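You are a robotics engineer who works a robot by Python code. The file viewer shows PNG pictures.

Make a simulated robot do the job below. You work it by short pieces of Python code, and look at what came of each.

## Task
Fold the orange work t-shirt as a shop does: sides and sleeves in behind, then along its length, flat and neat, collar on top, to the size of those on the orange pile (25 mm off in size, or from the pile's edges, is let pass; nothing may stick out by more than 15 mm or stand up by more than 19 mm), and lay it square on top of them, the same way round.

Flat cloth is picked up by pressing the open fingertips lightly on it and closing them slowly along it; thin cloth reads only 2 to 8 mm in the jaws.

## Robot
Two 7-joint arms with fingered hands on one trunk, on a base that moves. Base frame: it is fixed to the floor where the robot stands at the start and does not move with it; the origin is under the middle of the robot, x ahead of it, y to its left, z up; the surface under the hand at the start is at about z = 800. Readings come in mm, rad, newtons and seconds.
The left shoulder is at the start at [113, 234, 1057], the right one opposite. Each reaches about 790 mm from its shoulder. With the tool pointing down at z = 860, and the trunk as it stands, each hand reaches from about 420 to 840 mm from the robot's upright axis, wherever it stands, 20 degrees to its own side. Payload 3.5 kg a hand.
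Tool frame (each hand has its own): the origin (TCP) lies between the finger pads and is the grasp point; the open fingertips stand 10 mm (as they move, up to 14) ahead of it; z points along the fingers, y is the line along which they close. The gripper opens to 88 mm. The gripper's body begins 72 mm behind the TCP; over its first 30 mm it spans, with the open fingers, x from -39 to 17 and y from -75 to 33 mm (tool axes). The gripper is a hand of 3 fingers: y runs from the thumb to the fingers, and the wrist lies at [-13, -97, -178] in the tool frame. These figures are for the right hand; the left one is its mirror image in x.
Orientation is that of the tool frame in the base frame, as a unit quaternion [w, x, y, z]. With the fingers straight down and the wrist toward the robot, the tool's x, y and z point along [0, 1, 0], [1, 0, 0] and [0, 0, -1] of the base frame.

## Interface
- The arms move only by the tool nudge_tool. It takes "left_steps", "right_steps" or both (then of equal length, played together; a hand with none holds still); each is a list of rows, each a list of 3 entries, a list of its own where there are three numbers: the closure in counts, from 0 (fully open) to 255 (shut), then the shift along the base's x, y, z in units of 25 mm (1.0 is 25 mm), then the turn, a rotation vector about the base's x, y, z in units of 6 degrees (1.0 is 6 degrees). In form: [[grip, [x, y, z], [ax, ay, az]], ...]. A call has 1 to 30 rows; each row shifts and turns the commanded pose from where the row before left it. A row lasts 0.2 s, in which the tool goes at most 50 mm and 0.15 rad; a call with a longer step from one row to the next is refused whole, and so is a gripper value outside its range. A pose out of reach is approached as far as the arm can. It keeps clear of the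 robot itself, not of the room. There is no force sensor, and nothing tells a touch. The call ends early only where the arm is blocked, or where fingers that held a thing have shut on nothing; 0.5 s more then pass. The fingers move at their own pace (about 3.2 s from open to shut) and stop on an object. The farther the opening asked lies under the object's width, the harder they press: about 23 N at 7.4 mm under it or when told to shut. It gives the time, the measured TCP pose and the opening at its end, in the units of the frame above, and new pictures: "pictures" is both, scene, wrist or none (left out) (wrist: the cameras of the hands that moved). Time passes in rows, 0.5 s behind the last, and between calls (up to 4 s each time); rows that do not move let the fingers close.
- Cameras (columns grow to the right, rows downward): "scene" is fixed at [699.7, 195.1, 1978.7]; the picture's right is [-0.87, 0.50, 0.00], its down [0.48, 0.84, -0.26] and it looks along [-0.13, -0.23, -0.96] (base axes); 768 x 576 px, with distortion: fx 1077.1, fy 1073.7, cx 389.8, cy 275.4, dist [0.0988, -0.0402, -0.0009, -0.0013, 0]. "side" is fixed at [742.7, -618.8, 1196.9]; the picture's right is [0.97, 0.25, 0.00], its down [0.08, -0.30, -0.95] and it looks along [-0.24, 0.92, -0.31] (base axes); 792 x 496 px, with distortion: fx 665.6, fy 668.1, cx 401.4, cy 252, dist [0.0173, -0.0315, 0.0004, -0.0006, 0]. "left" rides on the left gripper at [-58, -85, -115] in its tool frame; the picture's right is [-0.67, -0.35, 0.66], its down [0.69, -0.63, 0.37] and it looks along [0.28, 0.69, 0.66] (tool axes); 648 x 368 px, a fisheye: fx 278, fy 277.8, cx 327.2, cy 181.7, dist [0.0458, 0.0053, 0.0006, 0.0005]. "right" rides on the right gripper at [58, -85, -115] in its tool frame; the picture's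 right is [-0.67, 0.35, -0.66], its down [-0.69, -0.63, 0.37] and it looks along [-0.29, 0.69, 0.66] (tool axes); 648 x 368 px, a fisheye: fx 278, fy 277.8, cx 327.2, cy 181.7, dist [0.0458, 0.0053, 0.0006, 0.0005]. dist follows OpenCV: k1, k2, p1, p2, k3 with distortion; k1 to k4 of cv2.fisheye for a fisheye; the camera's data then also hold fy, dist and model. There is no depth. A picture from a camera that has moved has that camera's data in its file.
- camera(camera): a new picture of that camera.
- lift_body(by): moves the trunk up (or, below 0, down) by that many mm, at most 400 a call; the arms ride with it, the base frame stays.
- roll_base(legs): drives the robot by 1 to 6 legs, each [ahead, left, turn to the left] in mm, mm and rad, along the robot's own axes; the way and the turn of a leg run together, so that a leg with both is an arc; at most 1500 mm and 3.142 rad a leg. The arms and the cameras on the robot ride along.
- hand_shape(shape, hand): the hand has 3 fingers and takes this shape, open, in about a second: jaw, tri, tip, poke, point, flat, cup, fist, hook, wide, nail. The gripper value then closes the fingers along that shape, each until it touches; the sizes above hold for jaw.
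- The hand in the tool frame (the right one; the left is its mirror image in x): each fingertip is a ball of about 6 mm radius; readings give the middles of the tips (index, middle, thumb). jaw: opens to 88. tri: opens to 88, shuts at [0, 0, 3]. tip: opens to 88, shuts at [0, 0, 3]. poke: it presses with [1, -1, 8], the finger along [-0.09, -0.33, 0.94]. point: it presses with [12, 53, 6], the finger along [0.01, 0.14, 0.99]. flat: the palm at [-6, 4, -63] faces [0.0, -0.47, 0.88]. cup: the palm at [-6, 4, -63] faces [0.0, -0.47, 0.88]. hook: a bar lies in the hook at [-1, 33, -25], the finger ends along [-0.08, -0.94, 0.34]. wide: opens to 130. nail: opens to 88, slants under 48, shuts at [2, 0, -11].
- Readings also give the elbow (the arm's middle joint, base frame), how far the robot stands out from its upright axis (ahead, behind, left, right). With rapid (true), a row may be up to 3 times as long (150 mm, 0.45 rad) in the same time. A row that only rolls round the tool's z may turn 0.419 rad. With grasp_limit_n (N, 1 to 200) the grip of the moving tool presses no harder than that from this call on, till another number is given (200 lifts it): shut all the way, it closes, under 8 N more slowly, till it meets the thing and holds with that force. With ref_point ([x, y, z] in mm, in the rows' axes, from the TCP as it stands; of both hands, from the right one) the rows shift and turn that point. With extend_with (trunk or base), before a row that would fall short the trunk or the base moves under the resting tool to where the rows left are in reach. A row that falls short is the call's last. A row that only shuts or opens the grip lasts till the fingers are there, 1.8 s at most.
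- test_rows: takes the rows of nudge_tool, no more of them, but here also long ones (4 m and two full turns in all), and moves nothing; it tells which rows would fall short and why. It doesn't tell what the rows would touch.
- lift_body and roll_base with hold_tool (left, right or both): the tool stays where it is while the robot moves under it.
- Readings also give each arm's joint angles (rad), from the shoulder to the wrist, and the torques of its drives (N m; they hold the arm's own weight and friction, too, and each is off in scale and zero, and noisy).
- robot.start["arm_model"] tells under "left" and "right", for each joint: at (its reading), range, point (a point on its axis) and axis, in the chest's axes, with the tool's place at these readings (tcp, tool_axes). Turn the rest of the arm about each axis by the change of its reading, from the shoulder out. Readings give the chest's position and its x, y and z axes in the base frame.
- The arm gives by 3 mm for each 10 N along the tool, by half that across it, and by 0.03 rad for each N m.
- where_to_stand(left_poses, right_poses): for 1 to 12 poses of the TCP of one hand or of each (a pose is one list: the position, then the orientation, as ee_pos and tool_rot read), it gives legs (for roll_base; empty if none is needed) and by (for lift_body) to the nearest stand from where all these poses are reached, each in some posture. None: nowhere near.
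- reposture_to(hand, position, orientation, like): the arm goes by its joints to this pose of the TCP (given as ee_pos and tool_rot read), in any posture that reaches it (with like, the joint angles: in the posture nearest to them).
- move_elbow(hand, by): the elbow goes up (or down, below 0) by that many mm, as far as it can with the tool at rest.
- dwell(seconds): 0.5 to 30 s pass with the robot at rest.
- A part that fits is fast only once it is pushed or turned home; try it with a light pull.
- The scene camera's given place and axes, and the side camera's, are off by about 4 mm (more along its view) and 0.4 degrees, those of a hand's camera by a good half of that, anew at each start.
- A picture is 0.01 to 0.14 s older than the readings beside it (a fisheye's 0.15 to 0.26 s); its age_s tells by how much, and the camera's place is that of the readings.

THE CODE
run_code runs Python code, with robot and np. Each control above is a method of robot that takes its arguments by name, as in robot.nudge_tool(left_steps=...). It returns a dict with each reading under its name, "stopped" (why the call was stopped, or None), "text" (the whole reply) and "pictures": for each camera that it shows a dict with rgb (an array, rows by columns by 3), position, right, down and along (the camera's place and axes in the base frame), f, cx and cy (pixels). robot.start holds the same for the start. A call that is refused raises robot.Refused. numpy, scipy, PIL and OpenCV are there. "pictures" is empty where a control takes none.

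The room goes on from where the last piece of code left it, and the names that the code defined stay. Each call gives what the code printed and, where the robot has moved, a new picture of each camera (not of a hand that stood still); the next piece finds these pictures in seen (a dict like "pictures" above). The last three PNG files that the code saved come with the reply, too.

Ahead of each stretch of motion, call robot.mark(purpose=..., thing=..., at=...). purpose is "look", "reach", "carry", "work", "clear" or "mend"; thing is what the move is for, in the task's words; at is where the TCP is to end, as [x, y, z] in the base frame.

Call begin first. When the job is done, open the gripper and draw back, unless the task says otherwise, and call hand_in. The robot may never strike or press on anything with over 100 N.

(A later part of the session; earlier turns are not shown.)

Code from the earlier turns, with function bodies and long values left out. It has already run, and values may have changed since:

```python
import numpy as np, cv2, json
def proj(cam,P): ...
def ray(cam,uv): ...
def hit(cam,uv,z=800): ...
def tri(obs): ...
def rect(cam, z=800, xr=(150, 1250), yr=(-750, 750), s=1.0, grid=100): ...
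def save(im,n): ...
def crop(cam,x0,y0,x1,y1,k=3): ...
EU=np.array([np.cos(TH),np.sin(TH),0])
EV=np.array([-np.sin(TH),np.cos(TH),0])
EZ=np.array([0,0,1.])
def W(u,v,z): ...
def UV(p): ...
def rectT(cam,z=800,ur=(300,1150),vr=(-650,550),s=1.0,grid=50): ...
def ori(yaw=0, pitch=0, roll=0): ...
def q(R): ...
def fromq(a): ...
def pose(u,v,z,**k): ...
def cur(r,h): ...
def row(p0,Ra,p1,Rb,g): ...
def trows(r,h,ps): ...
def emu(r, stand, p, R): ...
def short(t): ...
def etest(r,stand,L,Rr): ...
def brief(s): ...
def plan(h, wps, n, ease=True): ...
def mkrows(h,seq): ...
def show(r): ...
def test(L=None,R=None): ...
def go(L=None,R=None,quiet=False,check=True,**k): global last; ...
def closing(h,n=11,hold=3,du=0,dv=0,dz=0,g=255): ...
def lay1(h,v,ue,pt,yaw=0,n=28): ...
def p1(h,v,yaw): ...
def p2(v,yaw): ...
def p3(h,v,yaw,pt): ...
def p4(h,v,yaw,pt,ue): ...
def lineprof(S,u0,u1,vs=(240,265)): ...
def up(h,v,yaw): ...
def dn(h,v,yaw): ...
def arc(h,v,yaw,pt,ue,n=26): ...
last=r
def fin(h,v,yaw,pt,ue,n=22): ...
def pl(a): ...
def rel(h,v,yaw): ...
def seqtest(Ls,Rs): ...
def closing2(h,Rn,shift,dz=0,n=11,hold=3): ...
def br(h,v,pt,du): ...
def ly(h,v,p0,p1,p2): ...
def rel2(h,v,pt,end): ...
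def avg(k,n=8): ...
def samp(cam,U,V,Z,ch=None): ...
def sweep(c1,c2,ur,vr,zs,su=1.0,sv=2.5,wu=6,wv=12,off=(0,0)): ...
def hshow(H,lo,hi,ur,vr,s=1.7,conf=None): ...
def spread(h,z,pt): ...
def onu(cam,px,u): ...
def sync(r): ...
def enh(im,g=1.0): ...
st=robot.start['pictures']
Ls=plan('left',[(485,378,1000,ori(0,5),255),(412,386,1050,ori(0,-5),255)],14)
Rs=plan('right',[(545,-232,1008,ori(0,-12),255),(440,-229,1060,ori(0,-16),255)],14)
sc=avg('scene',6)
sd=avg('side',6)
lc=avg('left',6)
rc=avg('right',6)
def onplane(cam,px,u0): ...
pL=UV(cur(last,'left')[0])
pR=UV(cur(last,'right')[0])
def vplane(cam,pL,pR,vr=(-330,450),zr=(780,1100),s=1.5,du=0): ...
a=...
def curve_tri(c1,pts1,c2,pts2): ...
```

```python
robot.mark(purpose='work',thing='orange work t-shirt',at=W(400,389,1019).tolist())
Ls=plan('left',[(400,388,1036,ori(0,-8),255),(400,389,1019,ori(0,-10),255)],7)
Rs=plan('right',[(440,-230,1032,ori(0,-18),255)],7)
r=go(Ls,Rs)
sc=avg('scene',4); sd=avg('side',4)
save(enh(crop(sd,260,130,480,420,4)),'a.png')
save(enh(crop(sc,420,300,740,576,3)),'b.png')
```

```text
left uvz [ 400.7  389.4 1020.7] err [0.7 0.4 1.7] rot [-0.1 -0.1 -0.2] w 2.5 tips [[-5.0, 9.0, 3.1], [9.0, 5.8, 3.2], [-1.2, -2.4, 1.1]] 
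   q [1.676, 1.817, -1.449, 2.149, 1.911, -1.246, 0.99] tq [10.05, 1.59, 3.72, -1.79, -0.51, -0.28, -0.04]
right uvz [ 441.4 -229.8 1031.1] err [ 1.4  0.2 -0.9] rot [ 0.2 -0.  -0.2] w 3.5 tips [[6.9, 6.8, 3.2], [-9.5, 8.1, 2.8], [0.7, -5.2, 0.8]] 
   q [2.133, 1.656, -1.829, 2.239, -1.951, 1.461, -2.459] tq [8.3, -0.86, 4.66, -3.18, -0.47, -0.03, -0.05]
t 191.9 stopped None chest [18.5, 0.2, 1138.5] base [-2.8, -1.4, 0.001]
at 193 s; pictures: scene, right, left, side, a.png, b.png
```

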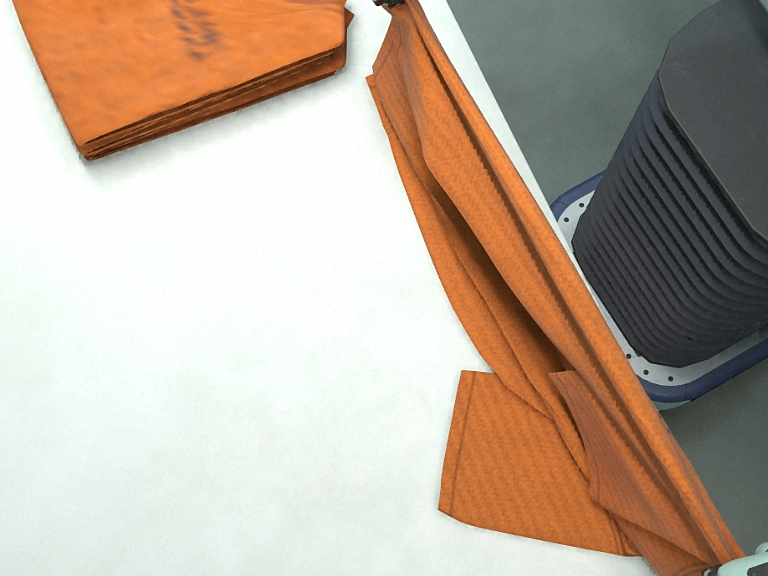

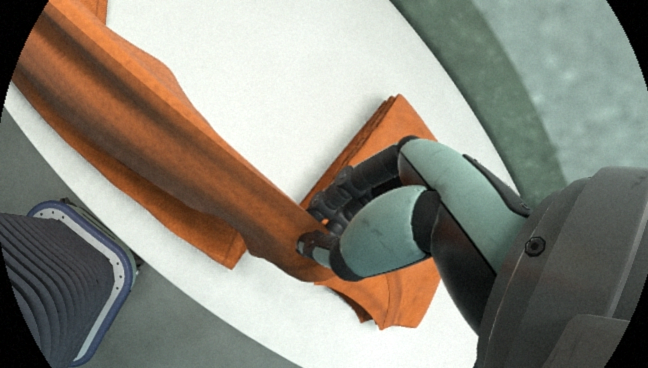

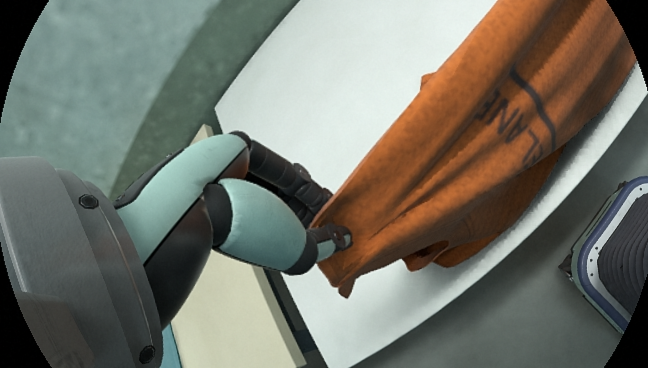

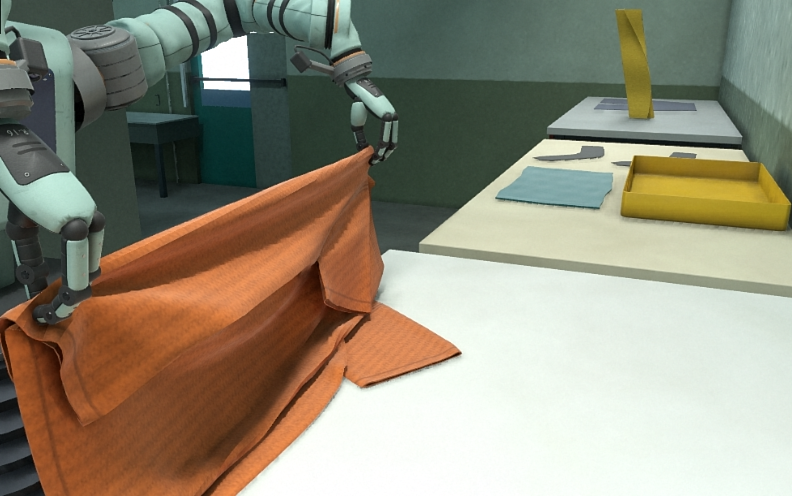

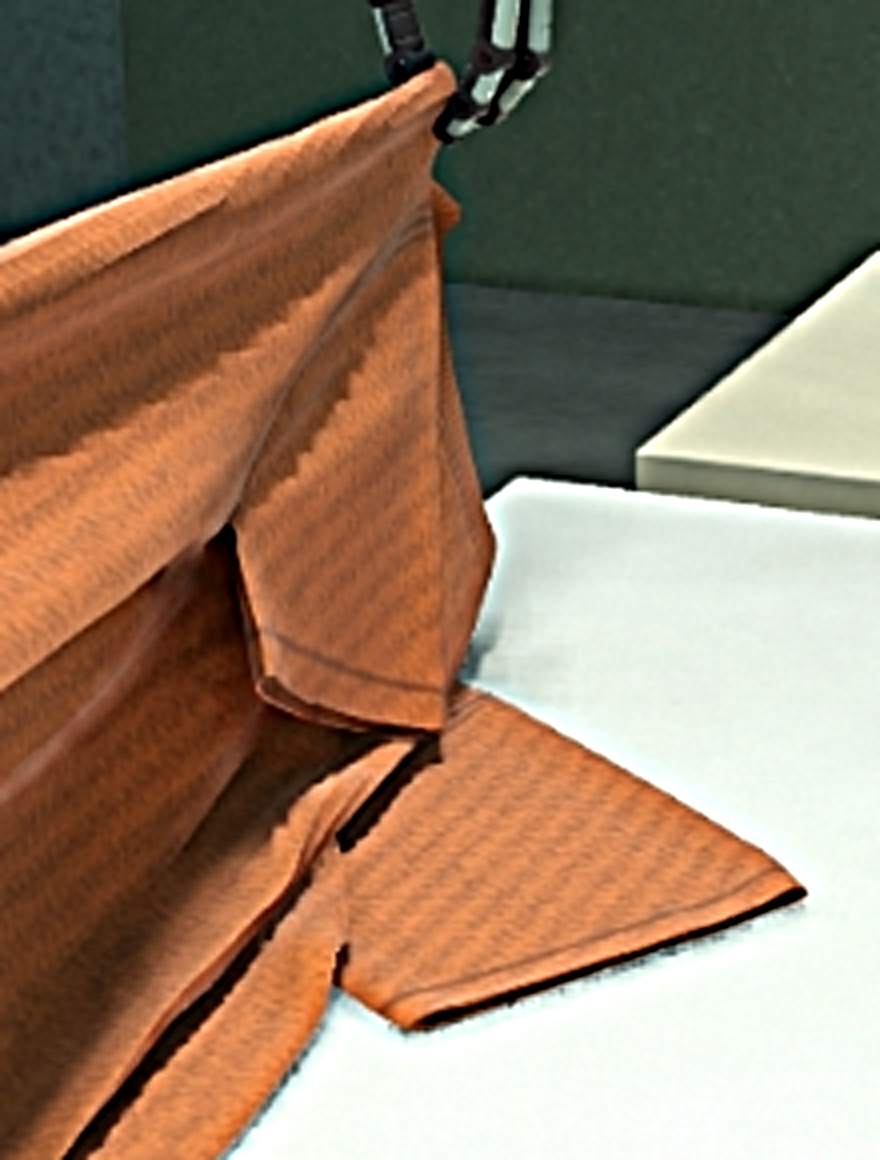

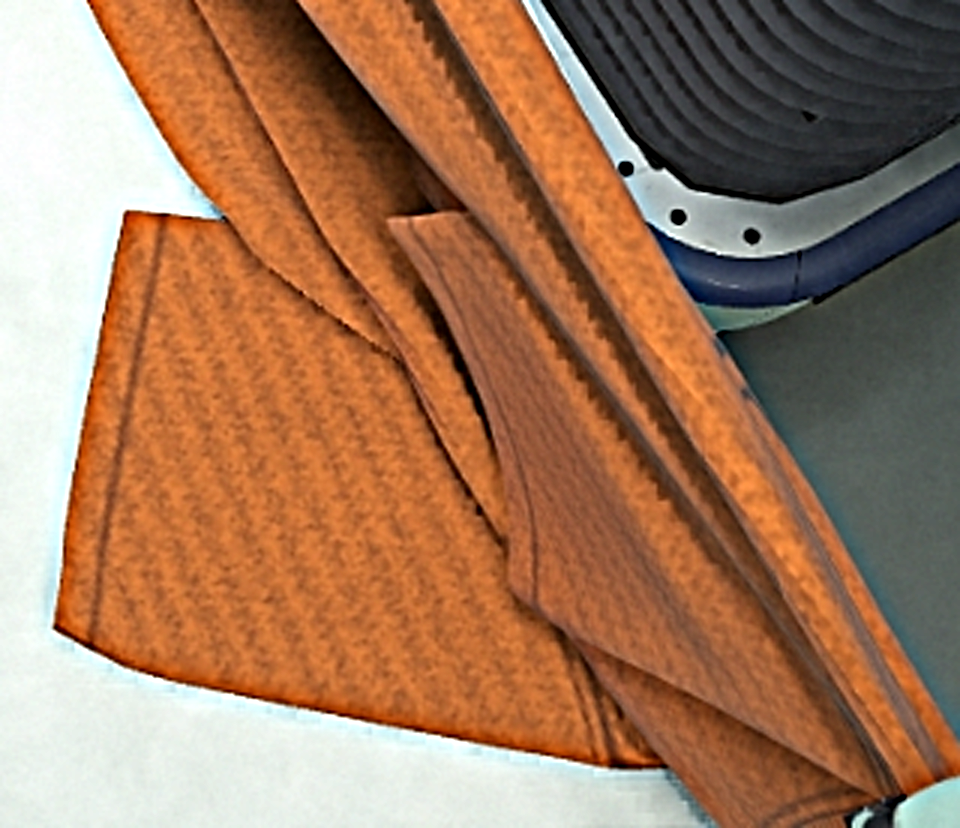

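```python
p,e=tri([(sc,(591.7,496.7)),(sd,(370.7,313))]); print(UV(p).round(1),e)
robot.mark(purpose='work',thing='orange work t-shirt',at=W(500,391,992).tolist())
Ls=plan('left',[(418,389,1008,ori(0,-10),255),(460,390,1002,ori(0,-12),255),(500,391,992,ori(0,-14),255)],13)
Rs=plan('right',[(475,-230,1018,ori(0,-19),255),(525,-230,997,ori(0,-20),255)],13)
r=go(Ls,Rs)
sc=avg('scene',4); sd=avg('side',4)
save(enh(crop(sd,260,130,500,440,4)),'a.png')
save(rectT(sc,802,(300,720),(-330,450),1.5),'b.png')
```

```text
[444.3 287.  811. ] [[1.6, -1.7], [1.6, 0.3]]
left uvz [500.4 391.4 993.3] err [0.4 0.4 1.3] rot [-0.1 -0.2 -0.3] w 2.5 tips [[-5.0, 9.0, 3.1], [9.0, 5.8, 3.2], [-1.2, -2.4, 1.1]] 
   q [1.67, 1.466, -1.504, 1.714, 1.955, -1.262, 0.874] tq [14.93, 2.61, 3.92, -1.57, -0.55, -0.17, -0.03]
right uvz [ 526.7 -229.6  996.1] err [ 1.7  0.4 -0.9] rot [-0.  -0.3 -0.2] w 3.5 tips [[6.9, 6.8, 3.2], [-9.5, 8.1, 2.8], [0.7, -5.2, 0.8]] 
   q [2.004, 1.429, -1.866, 1.885, -1.866, 1.306, -2.56] tq [11.25, 2.19, 5.1, -2.81, -0.58, -0.12, -0.08]
t 196.0 stopped None chest [19.2, 0.2, 1139.4] base [-2.8, -1.4, 0.001]
at 197 s; pictures: scene, right, left, side, a.png, b.png
```

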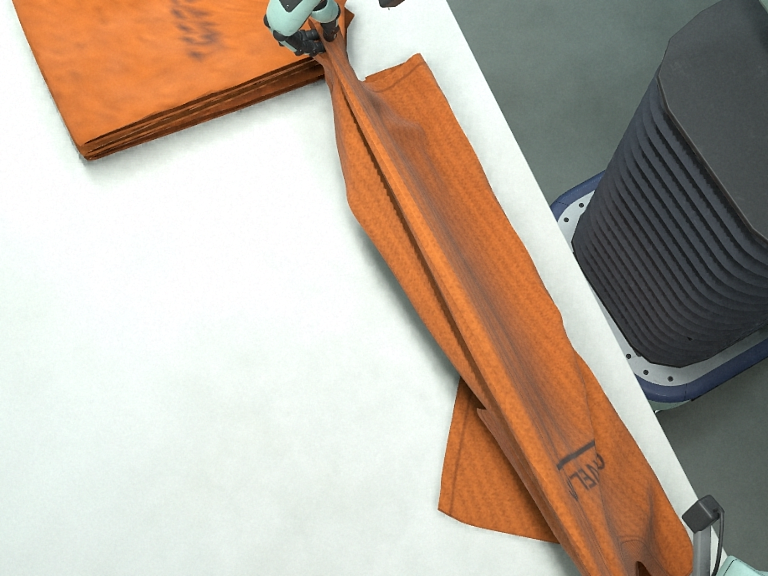

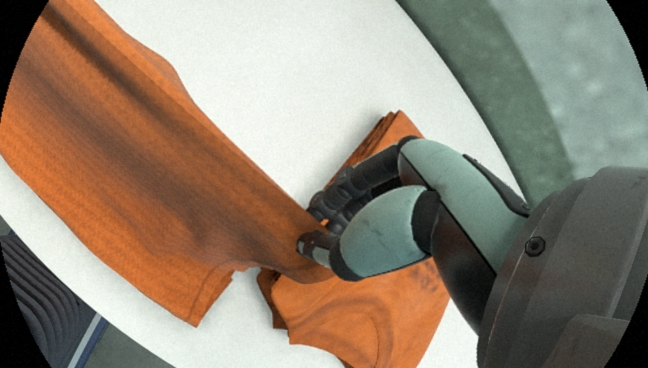

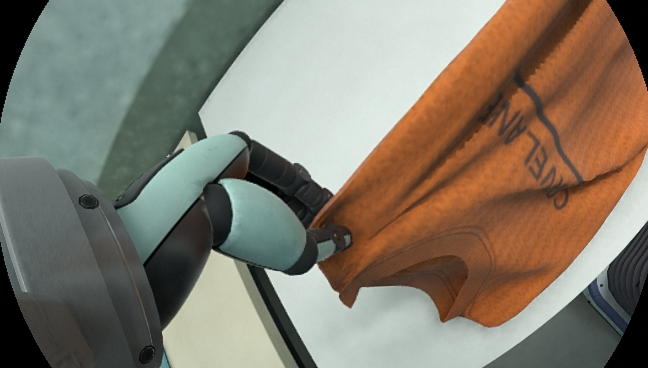

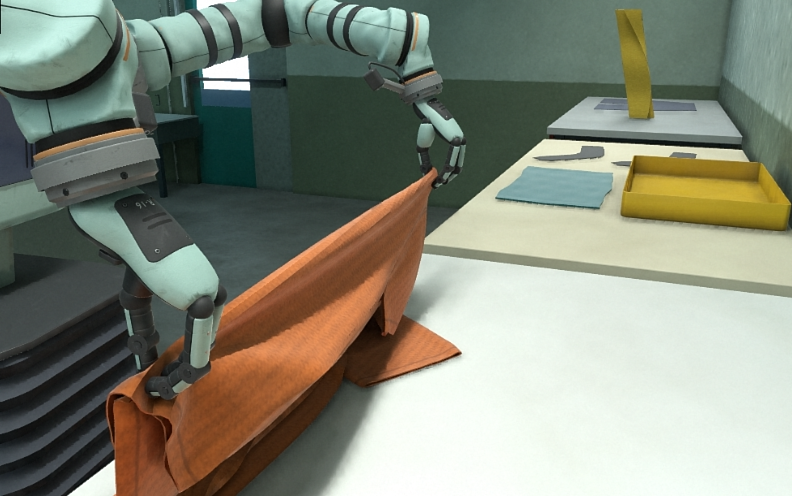

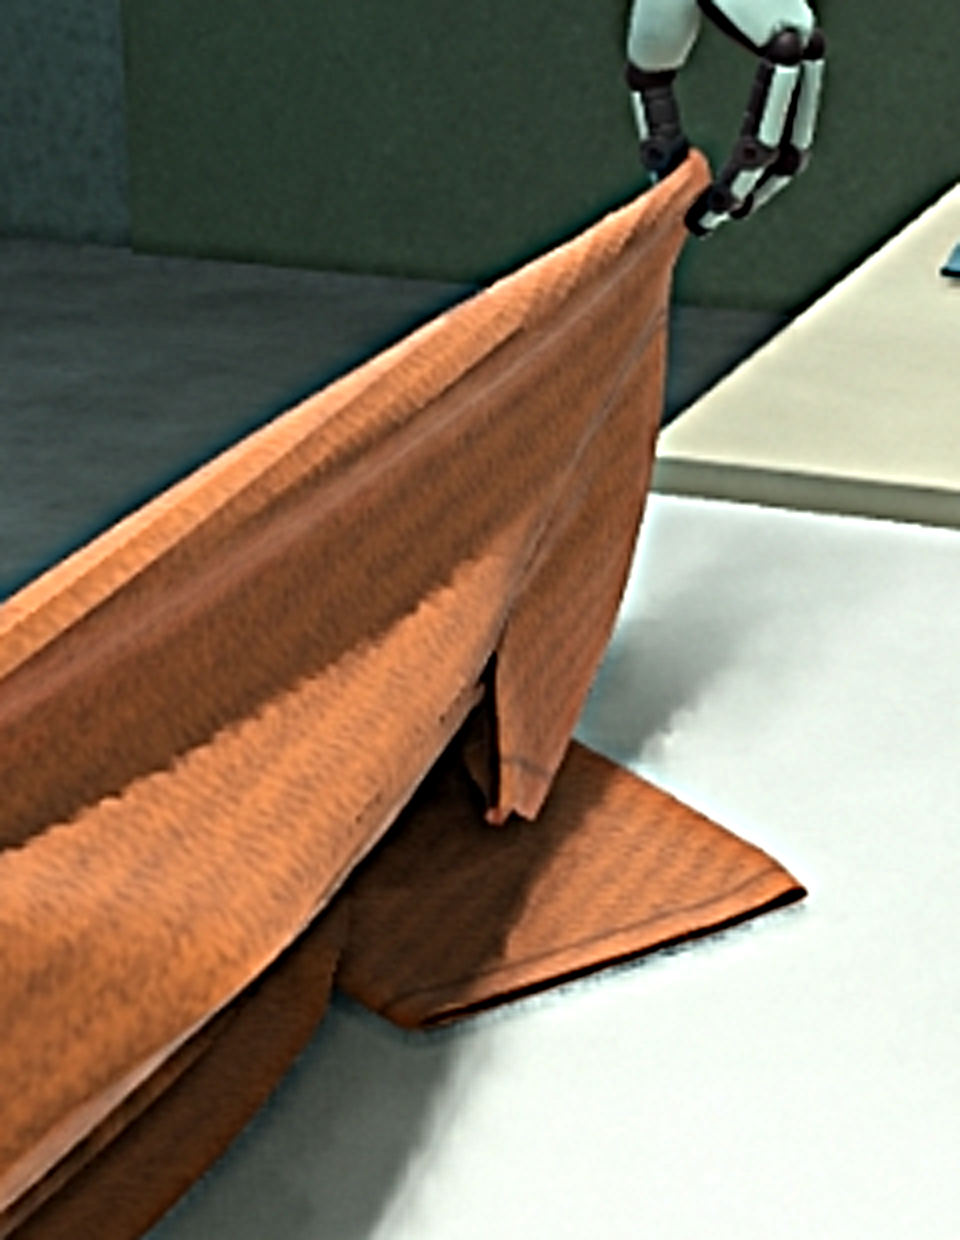

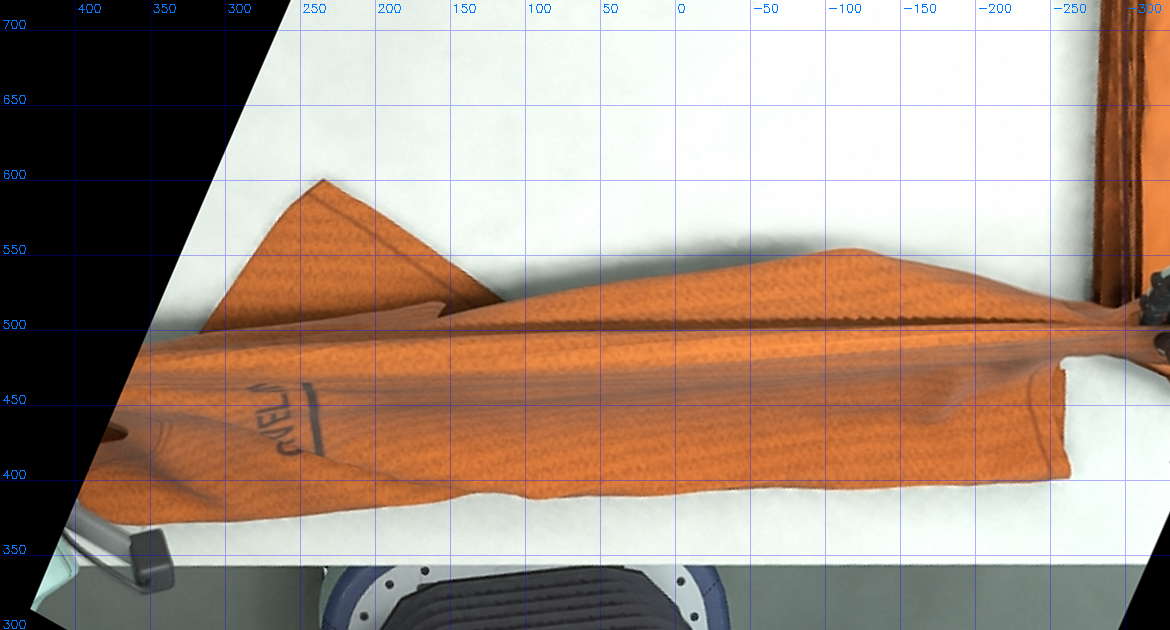

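```python
lc=avg('left',6); rc=avg('right',6)
save(enh(crop(lc,380,0,648,368,3.5)),'a.png')
save(enh(crop(sc,440,280,740,576,3.5)),'b.png')
save(enh(crop(rc,0,0,330,368,3)),'c.png')
curve_tri(sc,[(349,205),(380,255),(420,320),(450,365)],sd,[(178,495),(210,470),(250,440),(290,407),(330,370),(360,335),(380,303)])
```

```text
(349, 205) [566. -78. 924.] 0.2
(380, 255) [558. -17. 919.] 0.2
(420, 320) [548.  62. 922.] 0.1
(450, 365) [538. 114. 907.] 5.5
at 197 s; pictures: a.png, b.png, c.png
```

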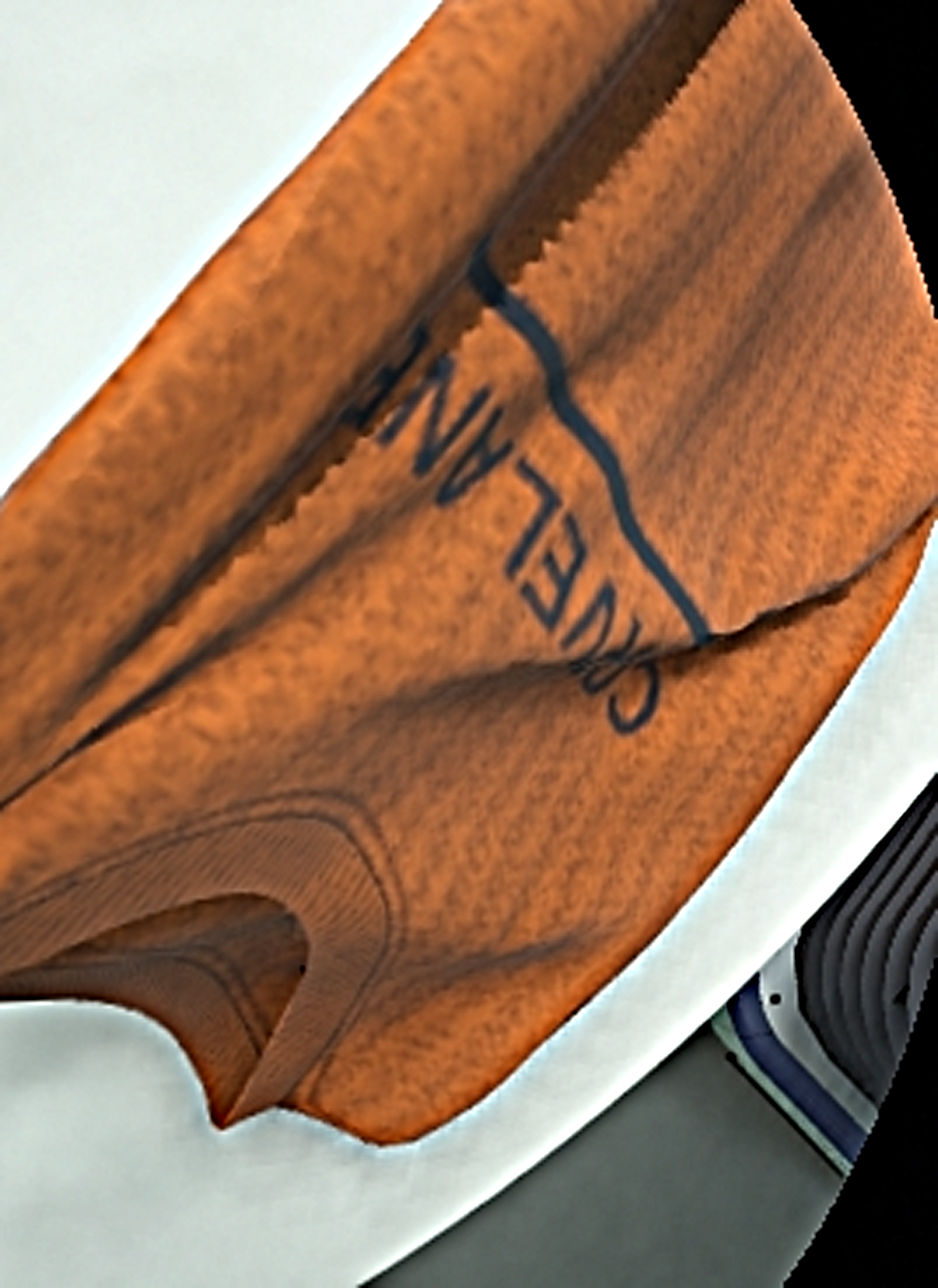

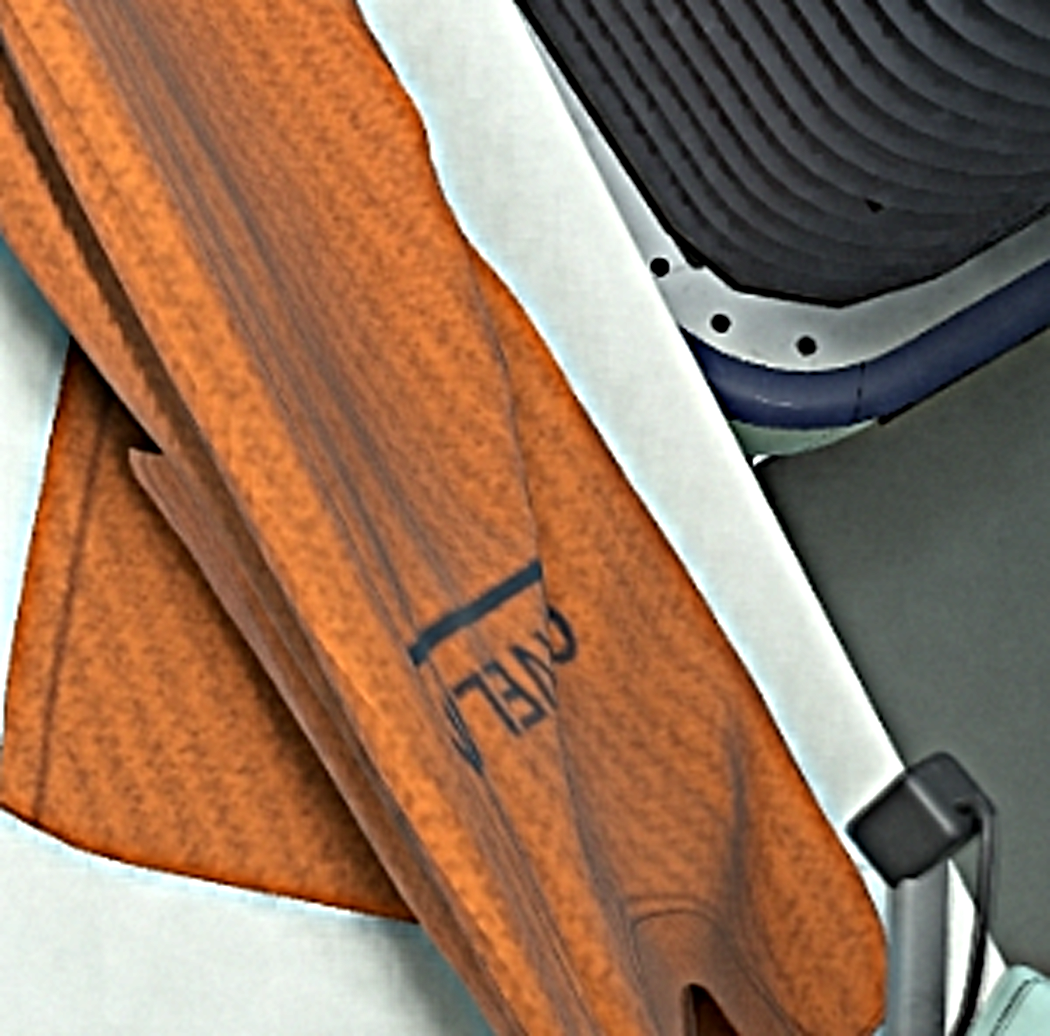

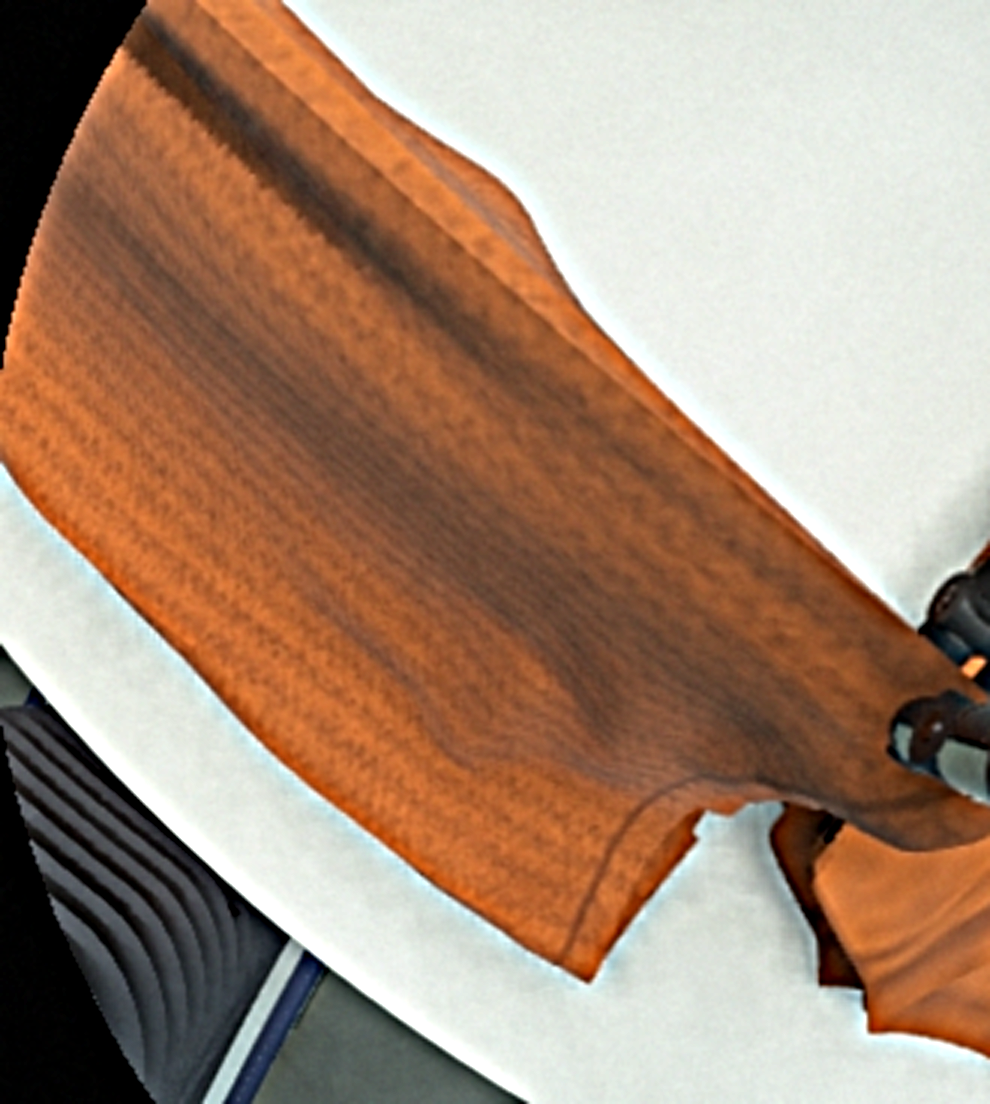

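```python
robot.mark(purpose='work',thing='orange work t-shirt',at=W(560,392,986).tolist())
Ls=plan('left',[(560,392,986,ori(0,-16),255)],9)
Rs=plan('right',[(588,-230,990,ori(0,-22),255)],9)
r=go(Ls,Rs)
sc=avg('scene',4); sd=avg('side',4)
save(enh(crop(sd,260,130,520,480,3.5)),'a.png')
save(rectT(sc,802,(300,720),(-330,450),1.5),'b.png')
```

```text
left uvz [561.  391.6 986.7] err [ 1.  -0.4  0.7] rot [-0.2 -0.1 -0.2] w 2.5 tips [[-5.0, 9.0, 3.1], [9.0, 5.8, 3.2], [-1.2, -2.4, 1.1]] 
   q [1.663, 1.248, -1.484, 1.374, 2.037, -1.328, 0.752] tq [19.64, 3.06, 3.71, -1.44, -0.6, -0.07, -0.01]
right uvz [ 589.8 -229.3  989. ] err [ 1.8  0.7 -1. ] rot [ 0.1 -0.2 -0.1] w 3.5 tips [[6.9, 6.8, 3.2], [-9.5, 8.1, 2.8], [0.7, -5.2, 0.8]] 
   q [1.929, 1.257, -1.838, 1.55, -1.751, 1.311, -2.754] tq [13.83, 3.79, 4.67, -3.39, -0.61, -0.16, -0.02]
t 199.1 stopped None chest [19.9, 0.2, 1139.4] base [-2.8, -1.4, 0.001]
at 200 s; pictures: scene, right, left, side, a.png, b.png
```

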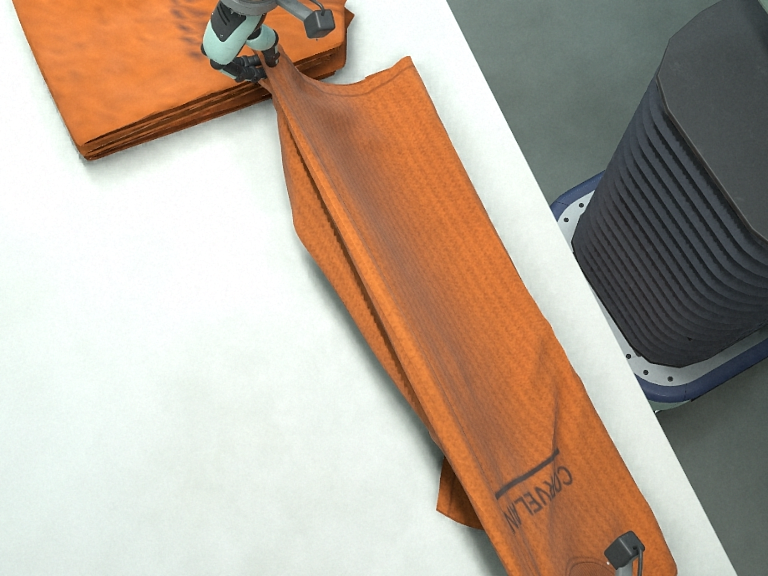

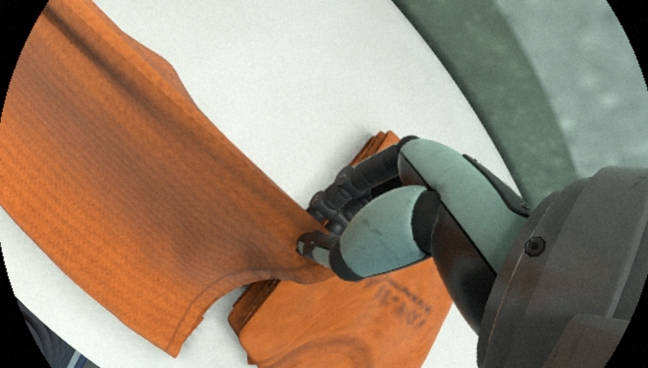

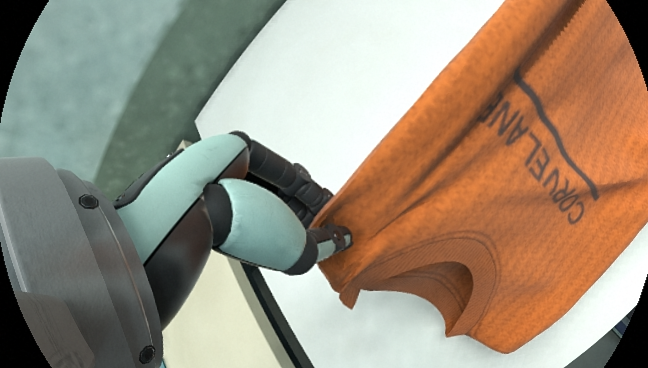

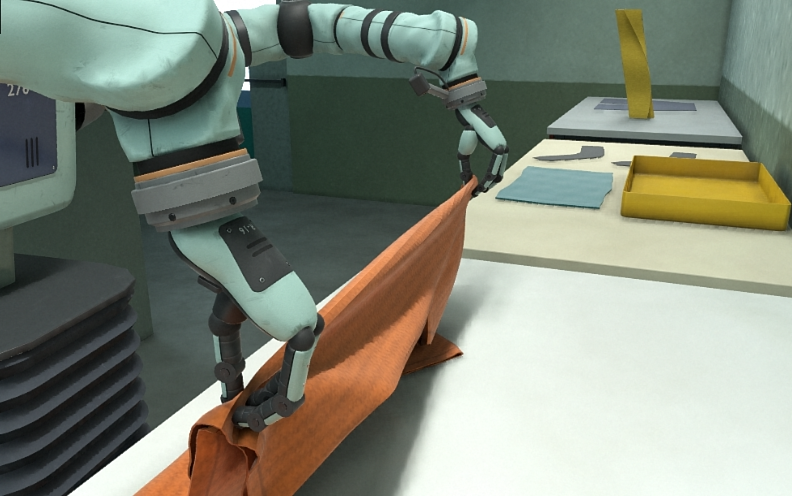

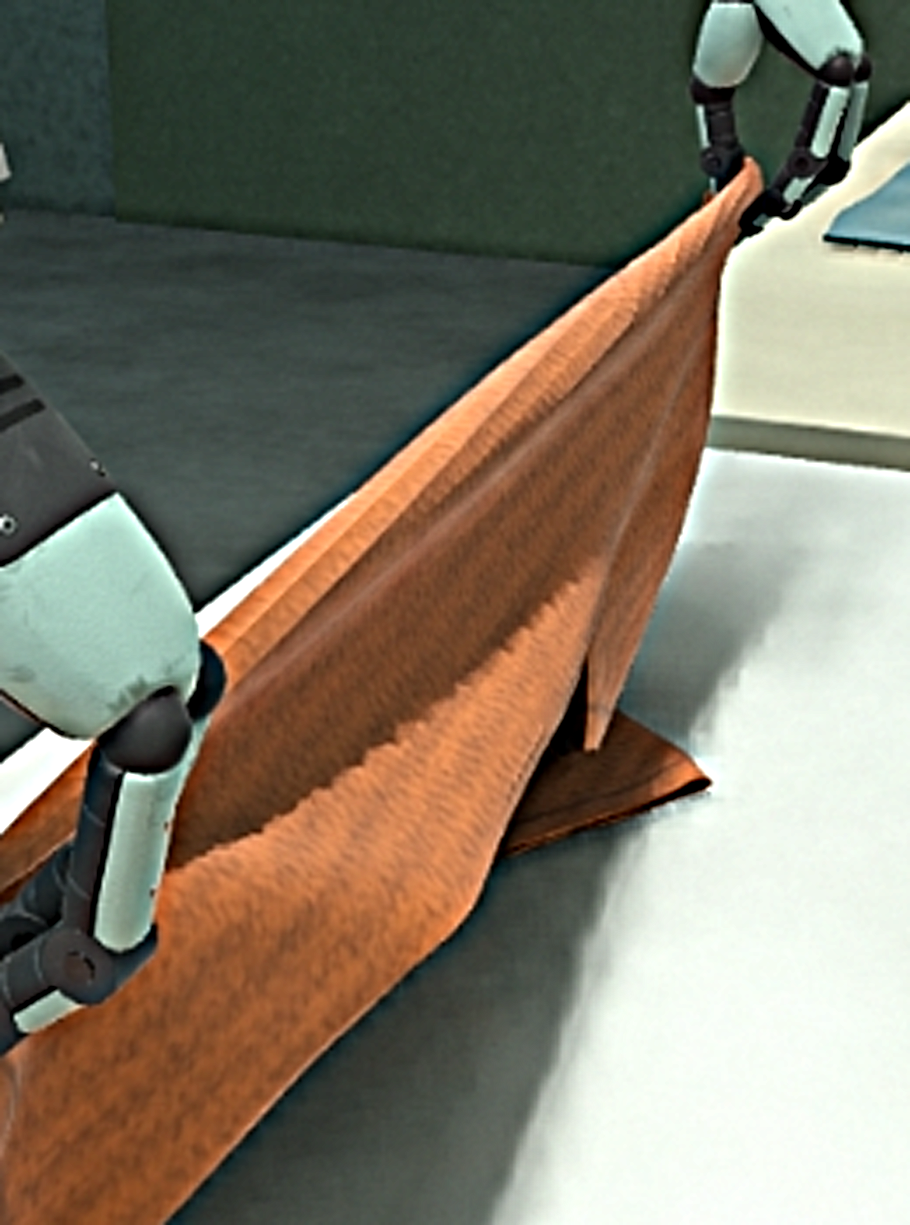

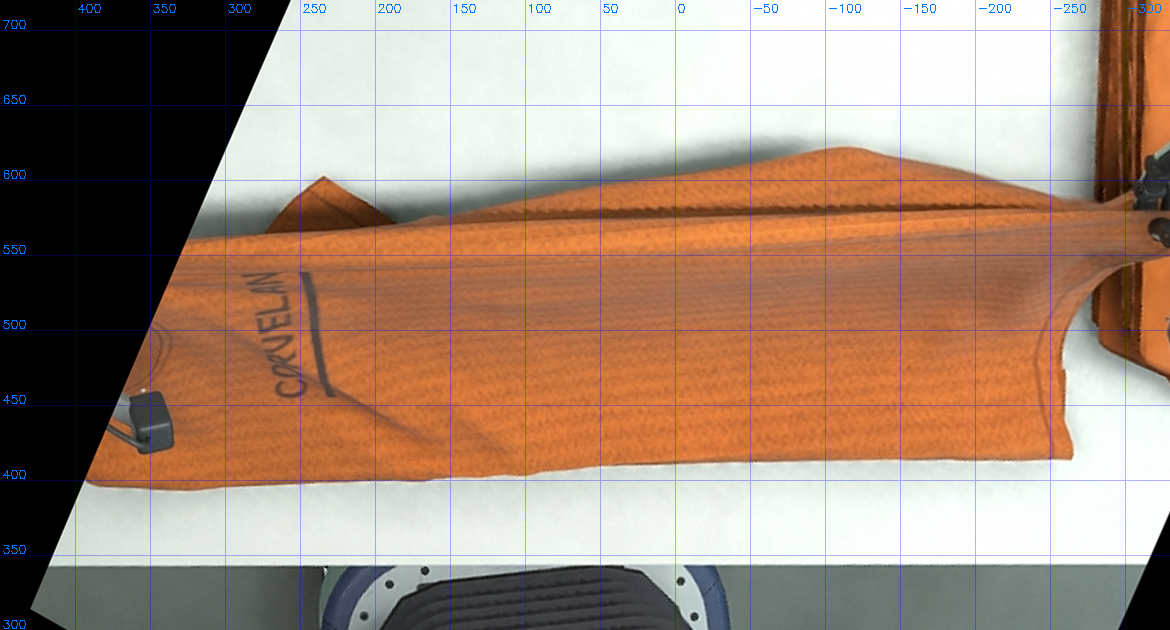

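```python
robot.mark(purpose='work',thing='orange work t-shirt',at=W(556,392,912).tolist())
Ls=plan('left',[(556,392,912,ori(0,-17),255)],10)
Rs=plan('right',[(578,-230,912,ori(0,-26),255)],10)
r=go(Ls,Rs)
sc=avg('scene',4); sd=avg('side',4)
save(enh(crop(sd,200,200,520,496,3.5)),'a.png')
save(rectT(sc,802,(300,720),(-330,450),1.5),'b.png')
```

```text
left uvz [556.8 392.1 913.2] err [0.8 0.1 1.2] rot [ 0.  -0.1 -0.1] w 2.5 tips [[-5.0, 9.0, 3.1], [9.0, 5.8, 3.2], [-1.2, -2.4, 1.1]] 
   q [1.55, 1.203, -1.532, 1.375, 1.927, -1.166, 0.733] tq [19.18, 4.18, 3.48, -1.14, -0.46, -0.17, -0.01]
right uvz [ 579.2 -229.9  910.9] err [ 1.2  0.1 -1.1] rot [-0.1 -0.  -0.1] w 3.5 tips [[6.9, 6.8, 3.2], [-9.5, 8.1, 2.8], [0.7, -5.2, 0.8]] 
   q [1.773, 1.194, -1.845, 1.527, -1.749, 1.203, -2.7] tq [14.0, 5.0, 4.24, -2.87, -0.55, -0.1, -0.04]
t 202.0 stopped None chest [19.8, 0.2, 1140.0] base [-2.8, -1.4, 0.001]
at 202 s; pictures: scene, right, left, side, a.png, b.png
```

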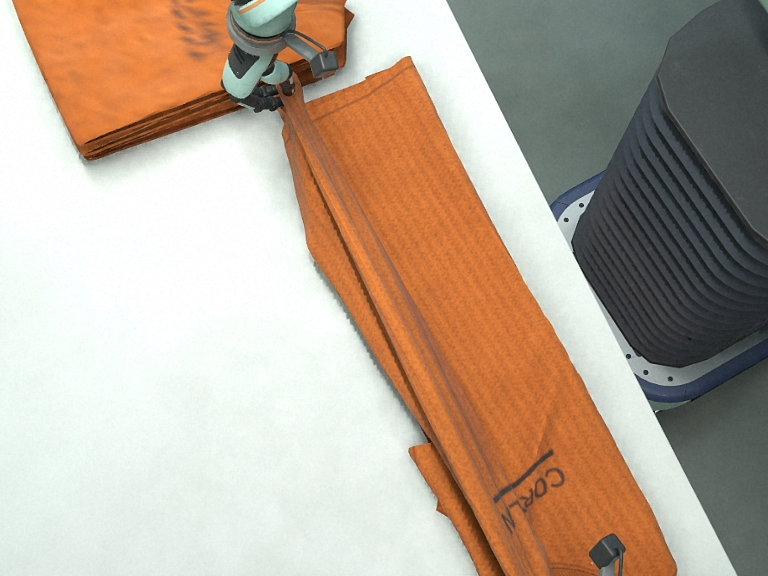

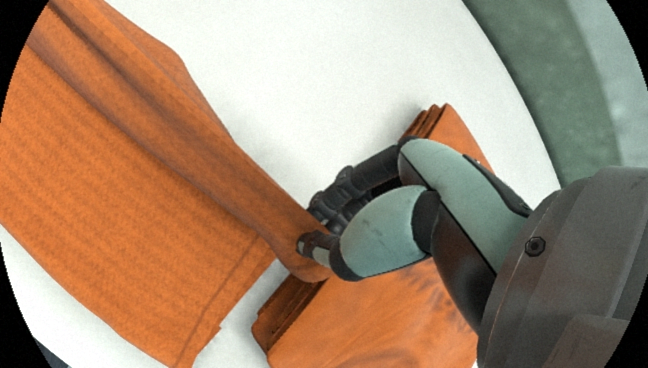

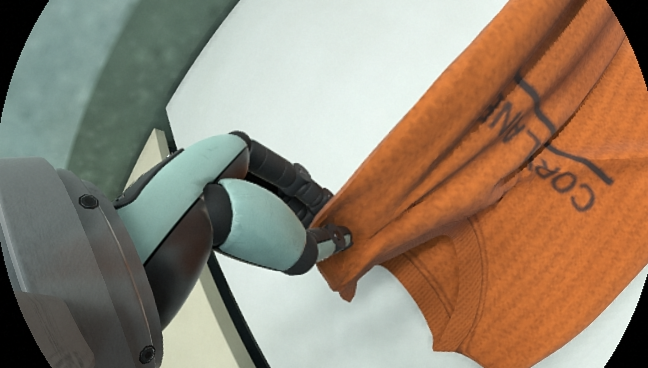

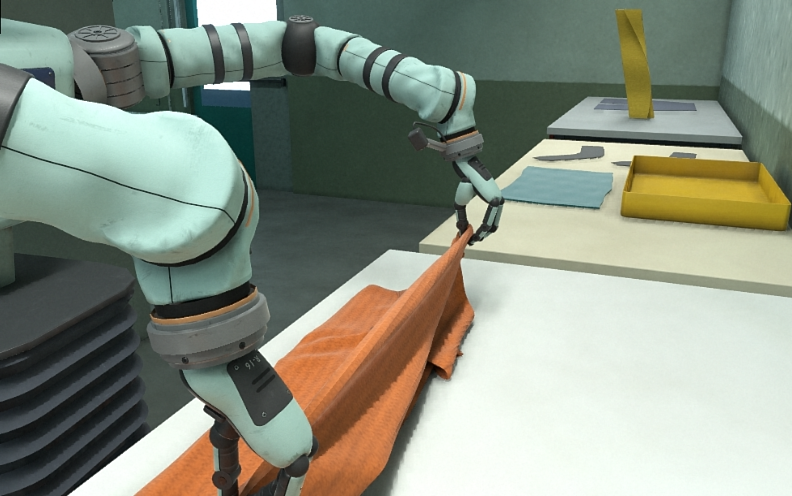

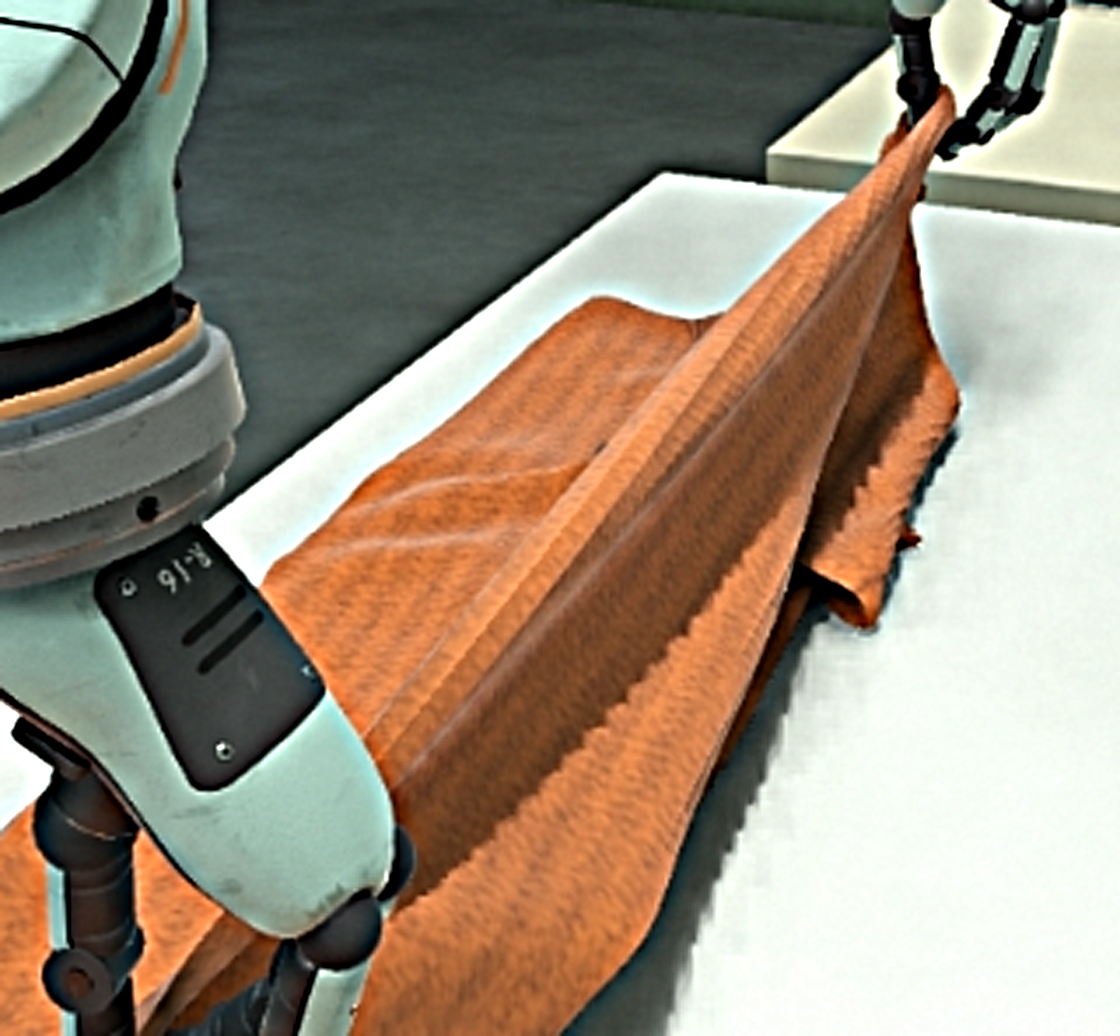

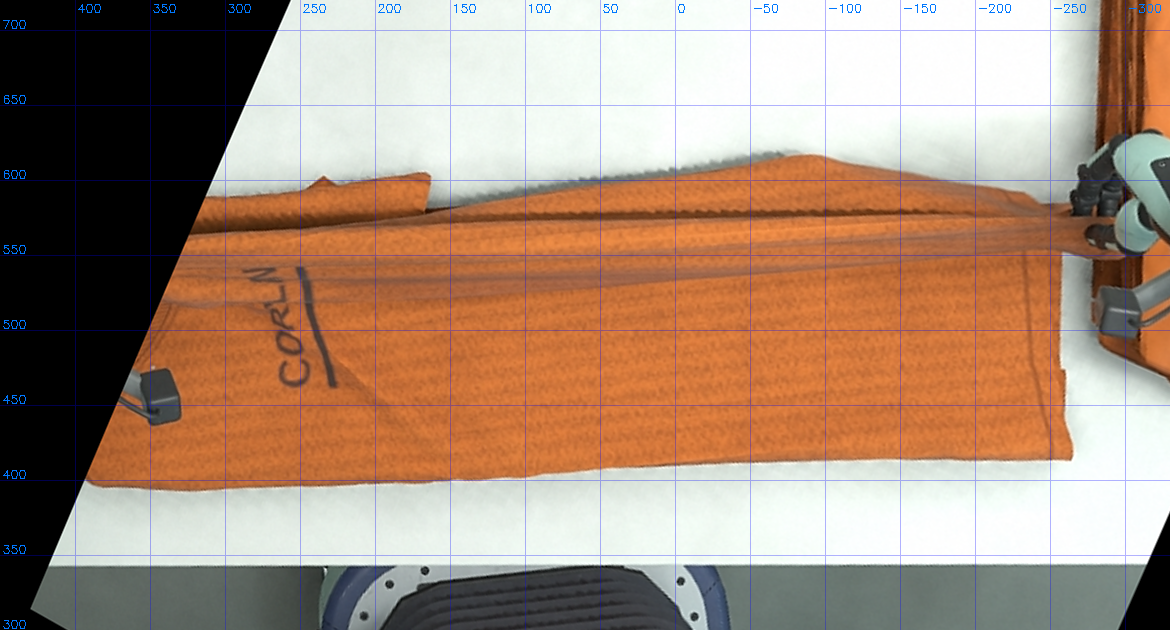

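```python
robot.mark(purpose='mend',thing='orange work t-shirt',at=W(388,389,1060).tolist())
Ls=plan('left',[(485,391,995,ori(0,-12),255),(388,389,1060,ori(0,-8),255)],16)
Rs=plan('right',[(495,-230,1012,ori(0,-20),255),(374,-229,1090,ori(0,-16),255)],16)
print(test(Ls,Rs))
r=go(Ls,Rs)
if r:
    sc=avg('scene',4); sd=avg('side',4); lc=avg('left',4); rc=avg('right',4)
    save(rectT(sc,802,(300,720),(-330,450),1.5),'a.png')
    save(np.vstack([rectT(lc,803,(300,560),(-330,450),1.5),rectT(rc,803,(300,560),(-330,450),1.5)]),'b.png')
```

```text
every row is in reach | 
left uvz [ 388.3  388.9 1061.2] err [ 0.3 -0.1  1.2] rot [-0.3 -0.2  0.1] w 2.5 tips [[-5.0, 9.0, 3.1], [9.0, 5.8, 3.2], [-1.2, -2.4, 1.1]] 
   q [1.738, 1.881, -1.395, 2.175, 2.009, -1.323, 0.993] tq [9.18, 0.47, 3.48, -2.11, -0.41, -0.25, -0.05]
right uvz [ 375.5 -229.  1089.5] err [ 1.5  0.  -0.5] rot [-0.  -0.1 -0. ] w 3.5 tips [[6.9, 6.8, 3.2], [-9.5, 8.1, 2.8], [0.7, -5.2, 0.8]] 
   q [2.297, 1.813, -1.712, 2.421, -1.909, 1.709, -2.506] tq [5.92, -2.74, 3.8, -3.97, -0.36, 0.01, -0.12]
t 206.1 stopped None chest [17.3, 0.2, 1140.0] base [-2.8, -1.4, 0.001]
at 207 s; pictures: scene, right, left, side, a.png, b.png
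```

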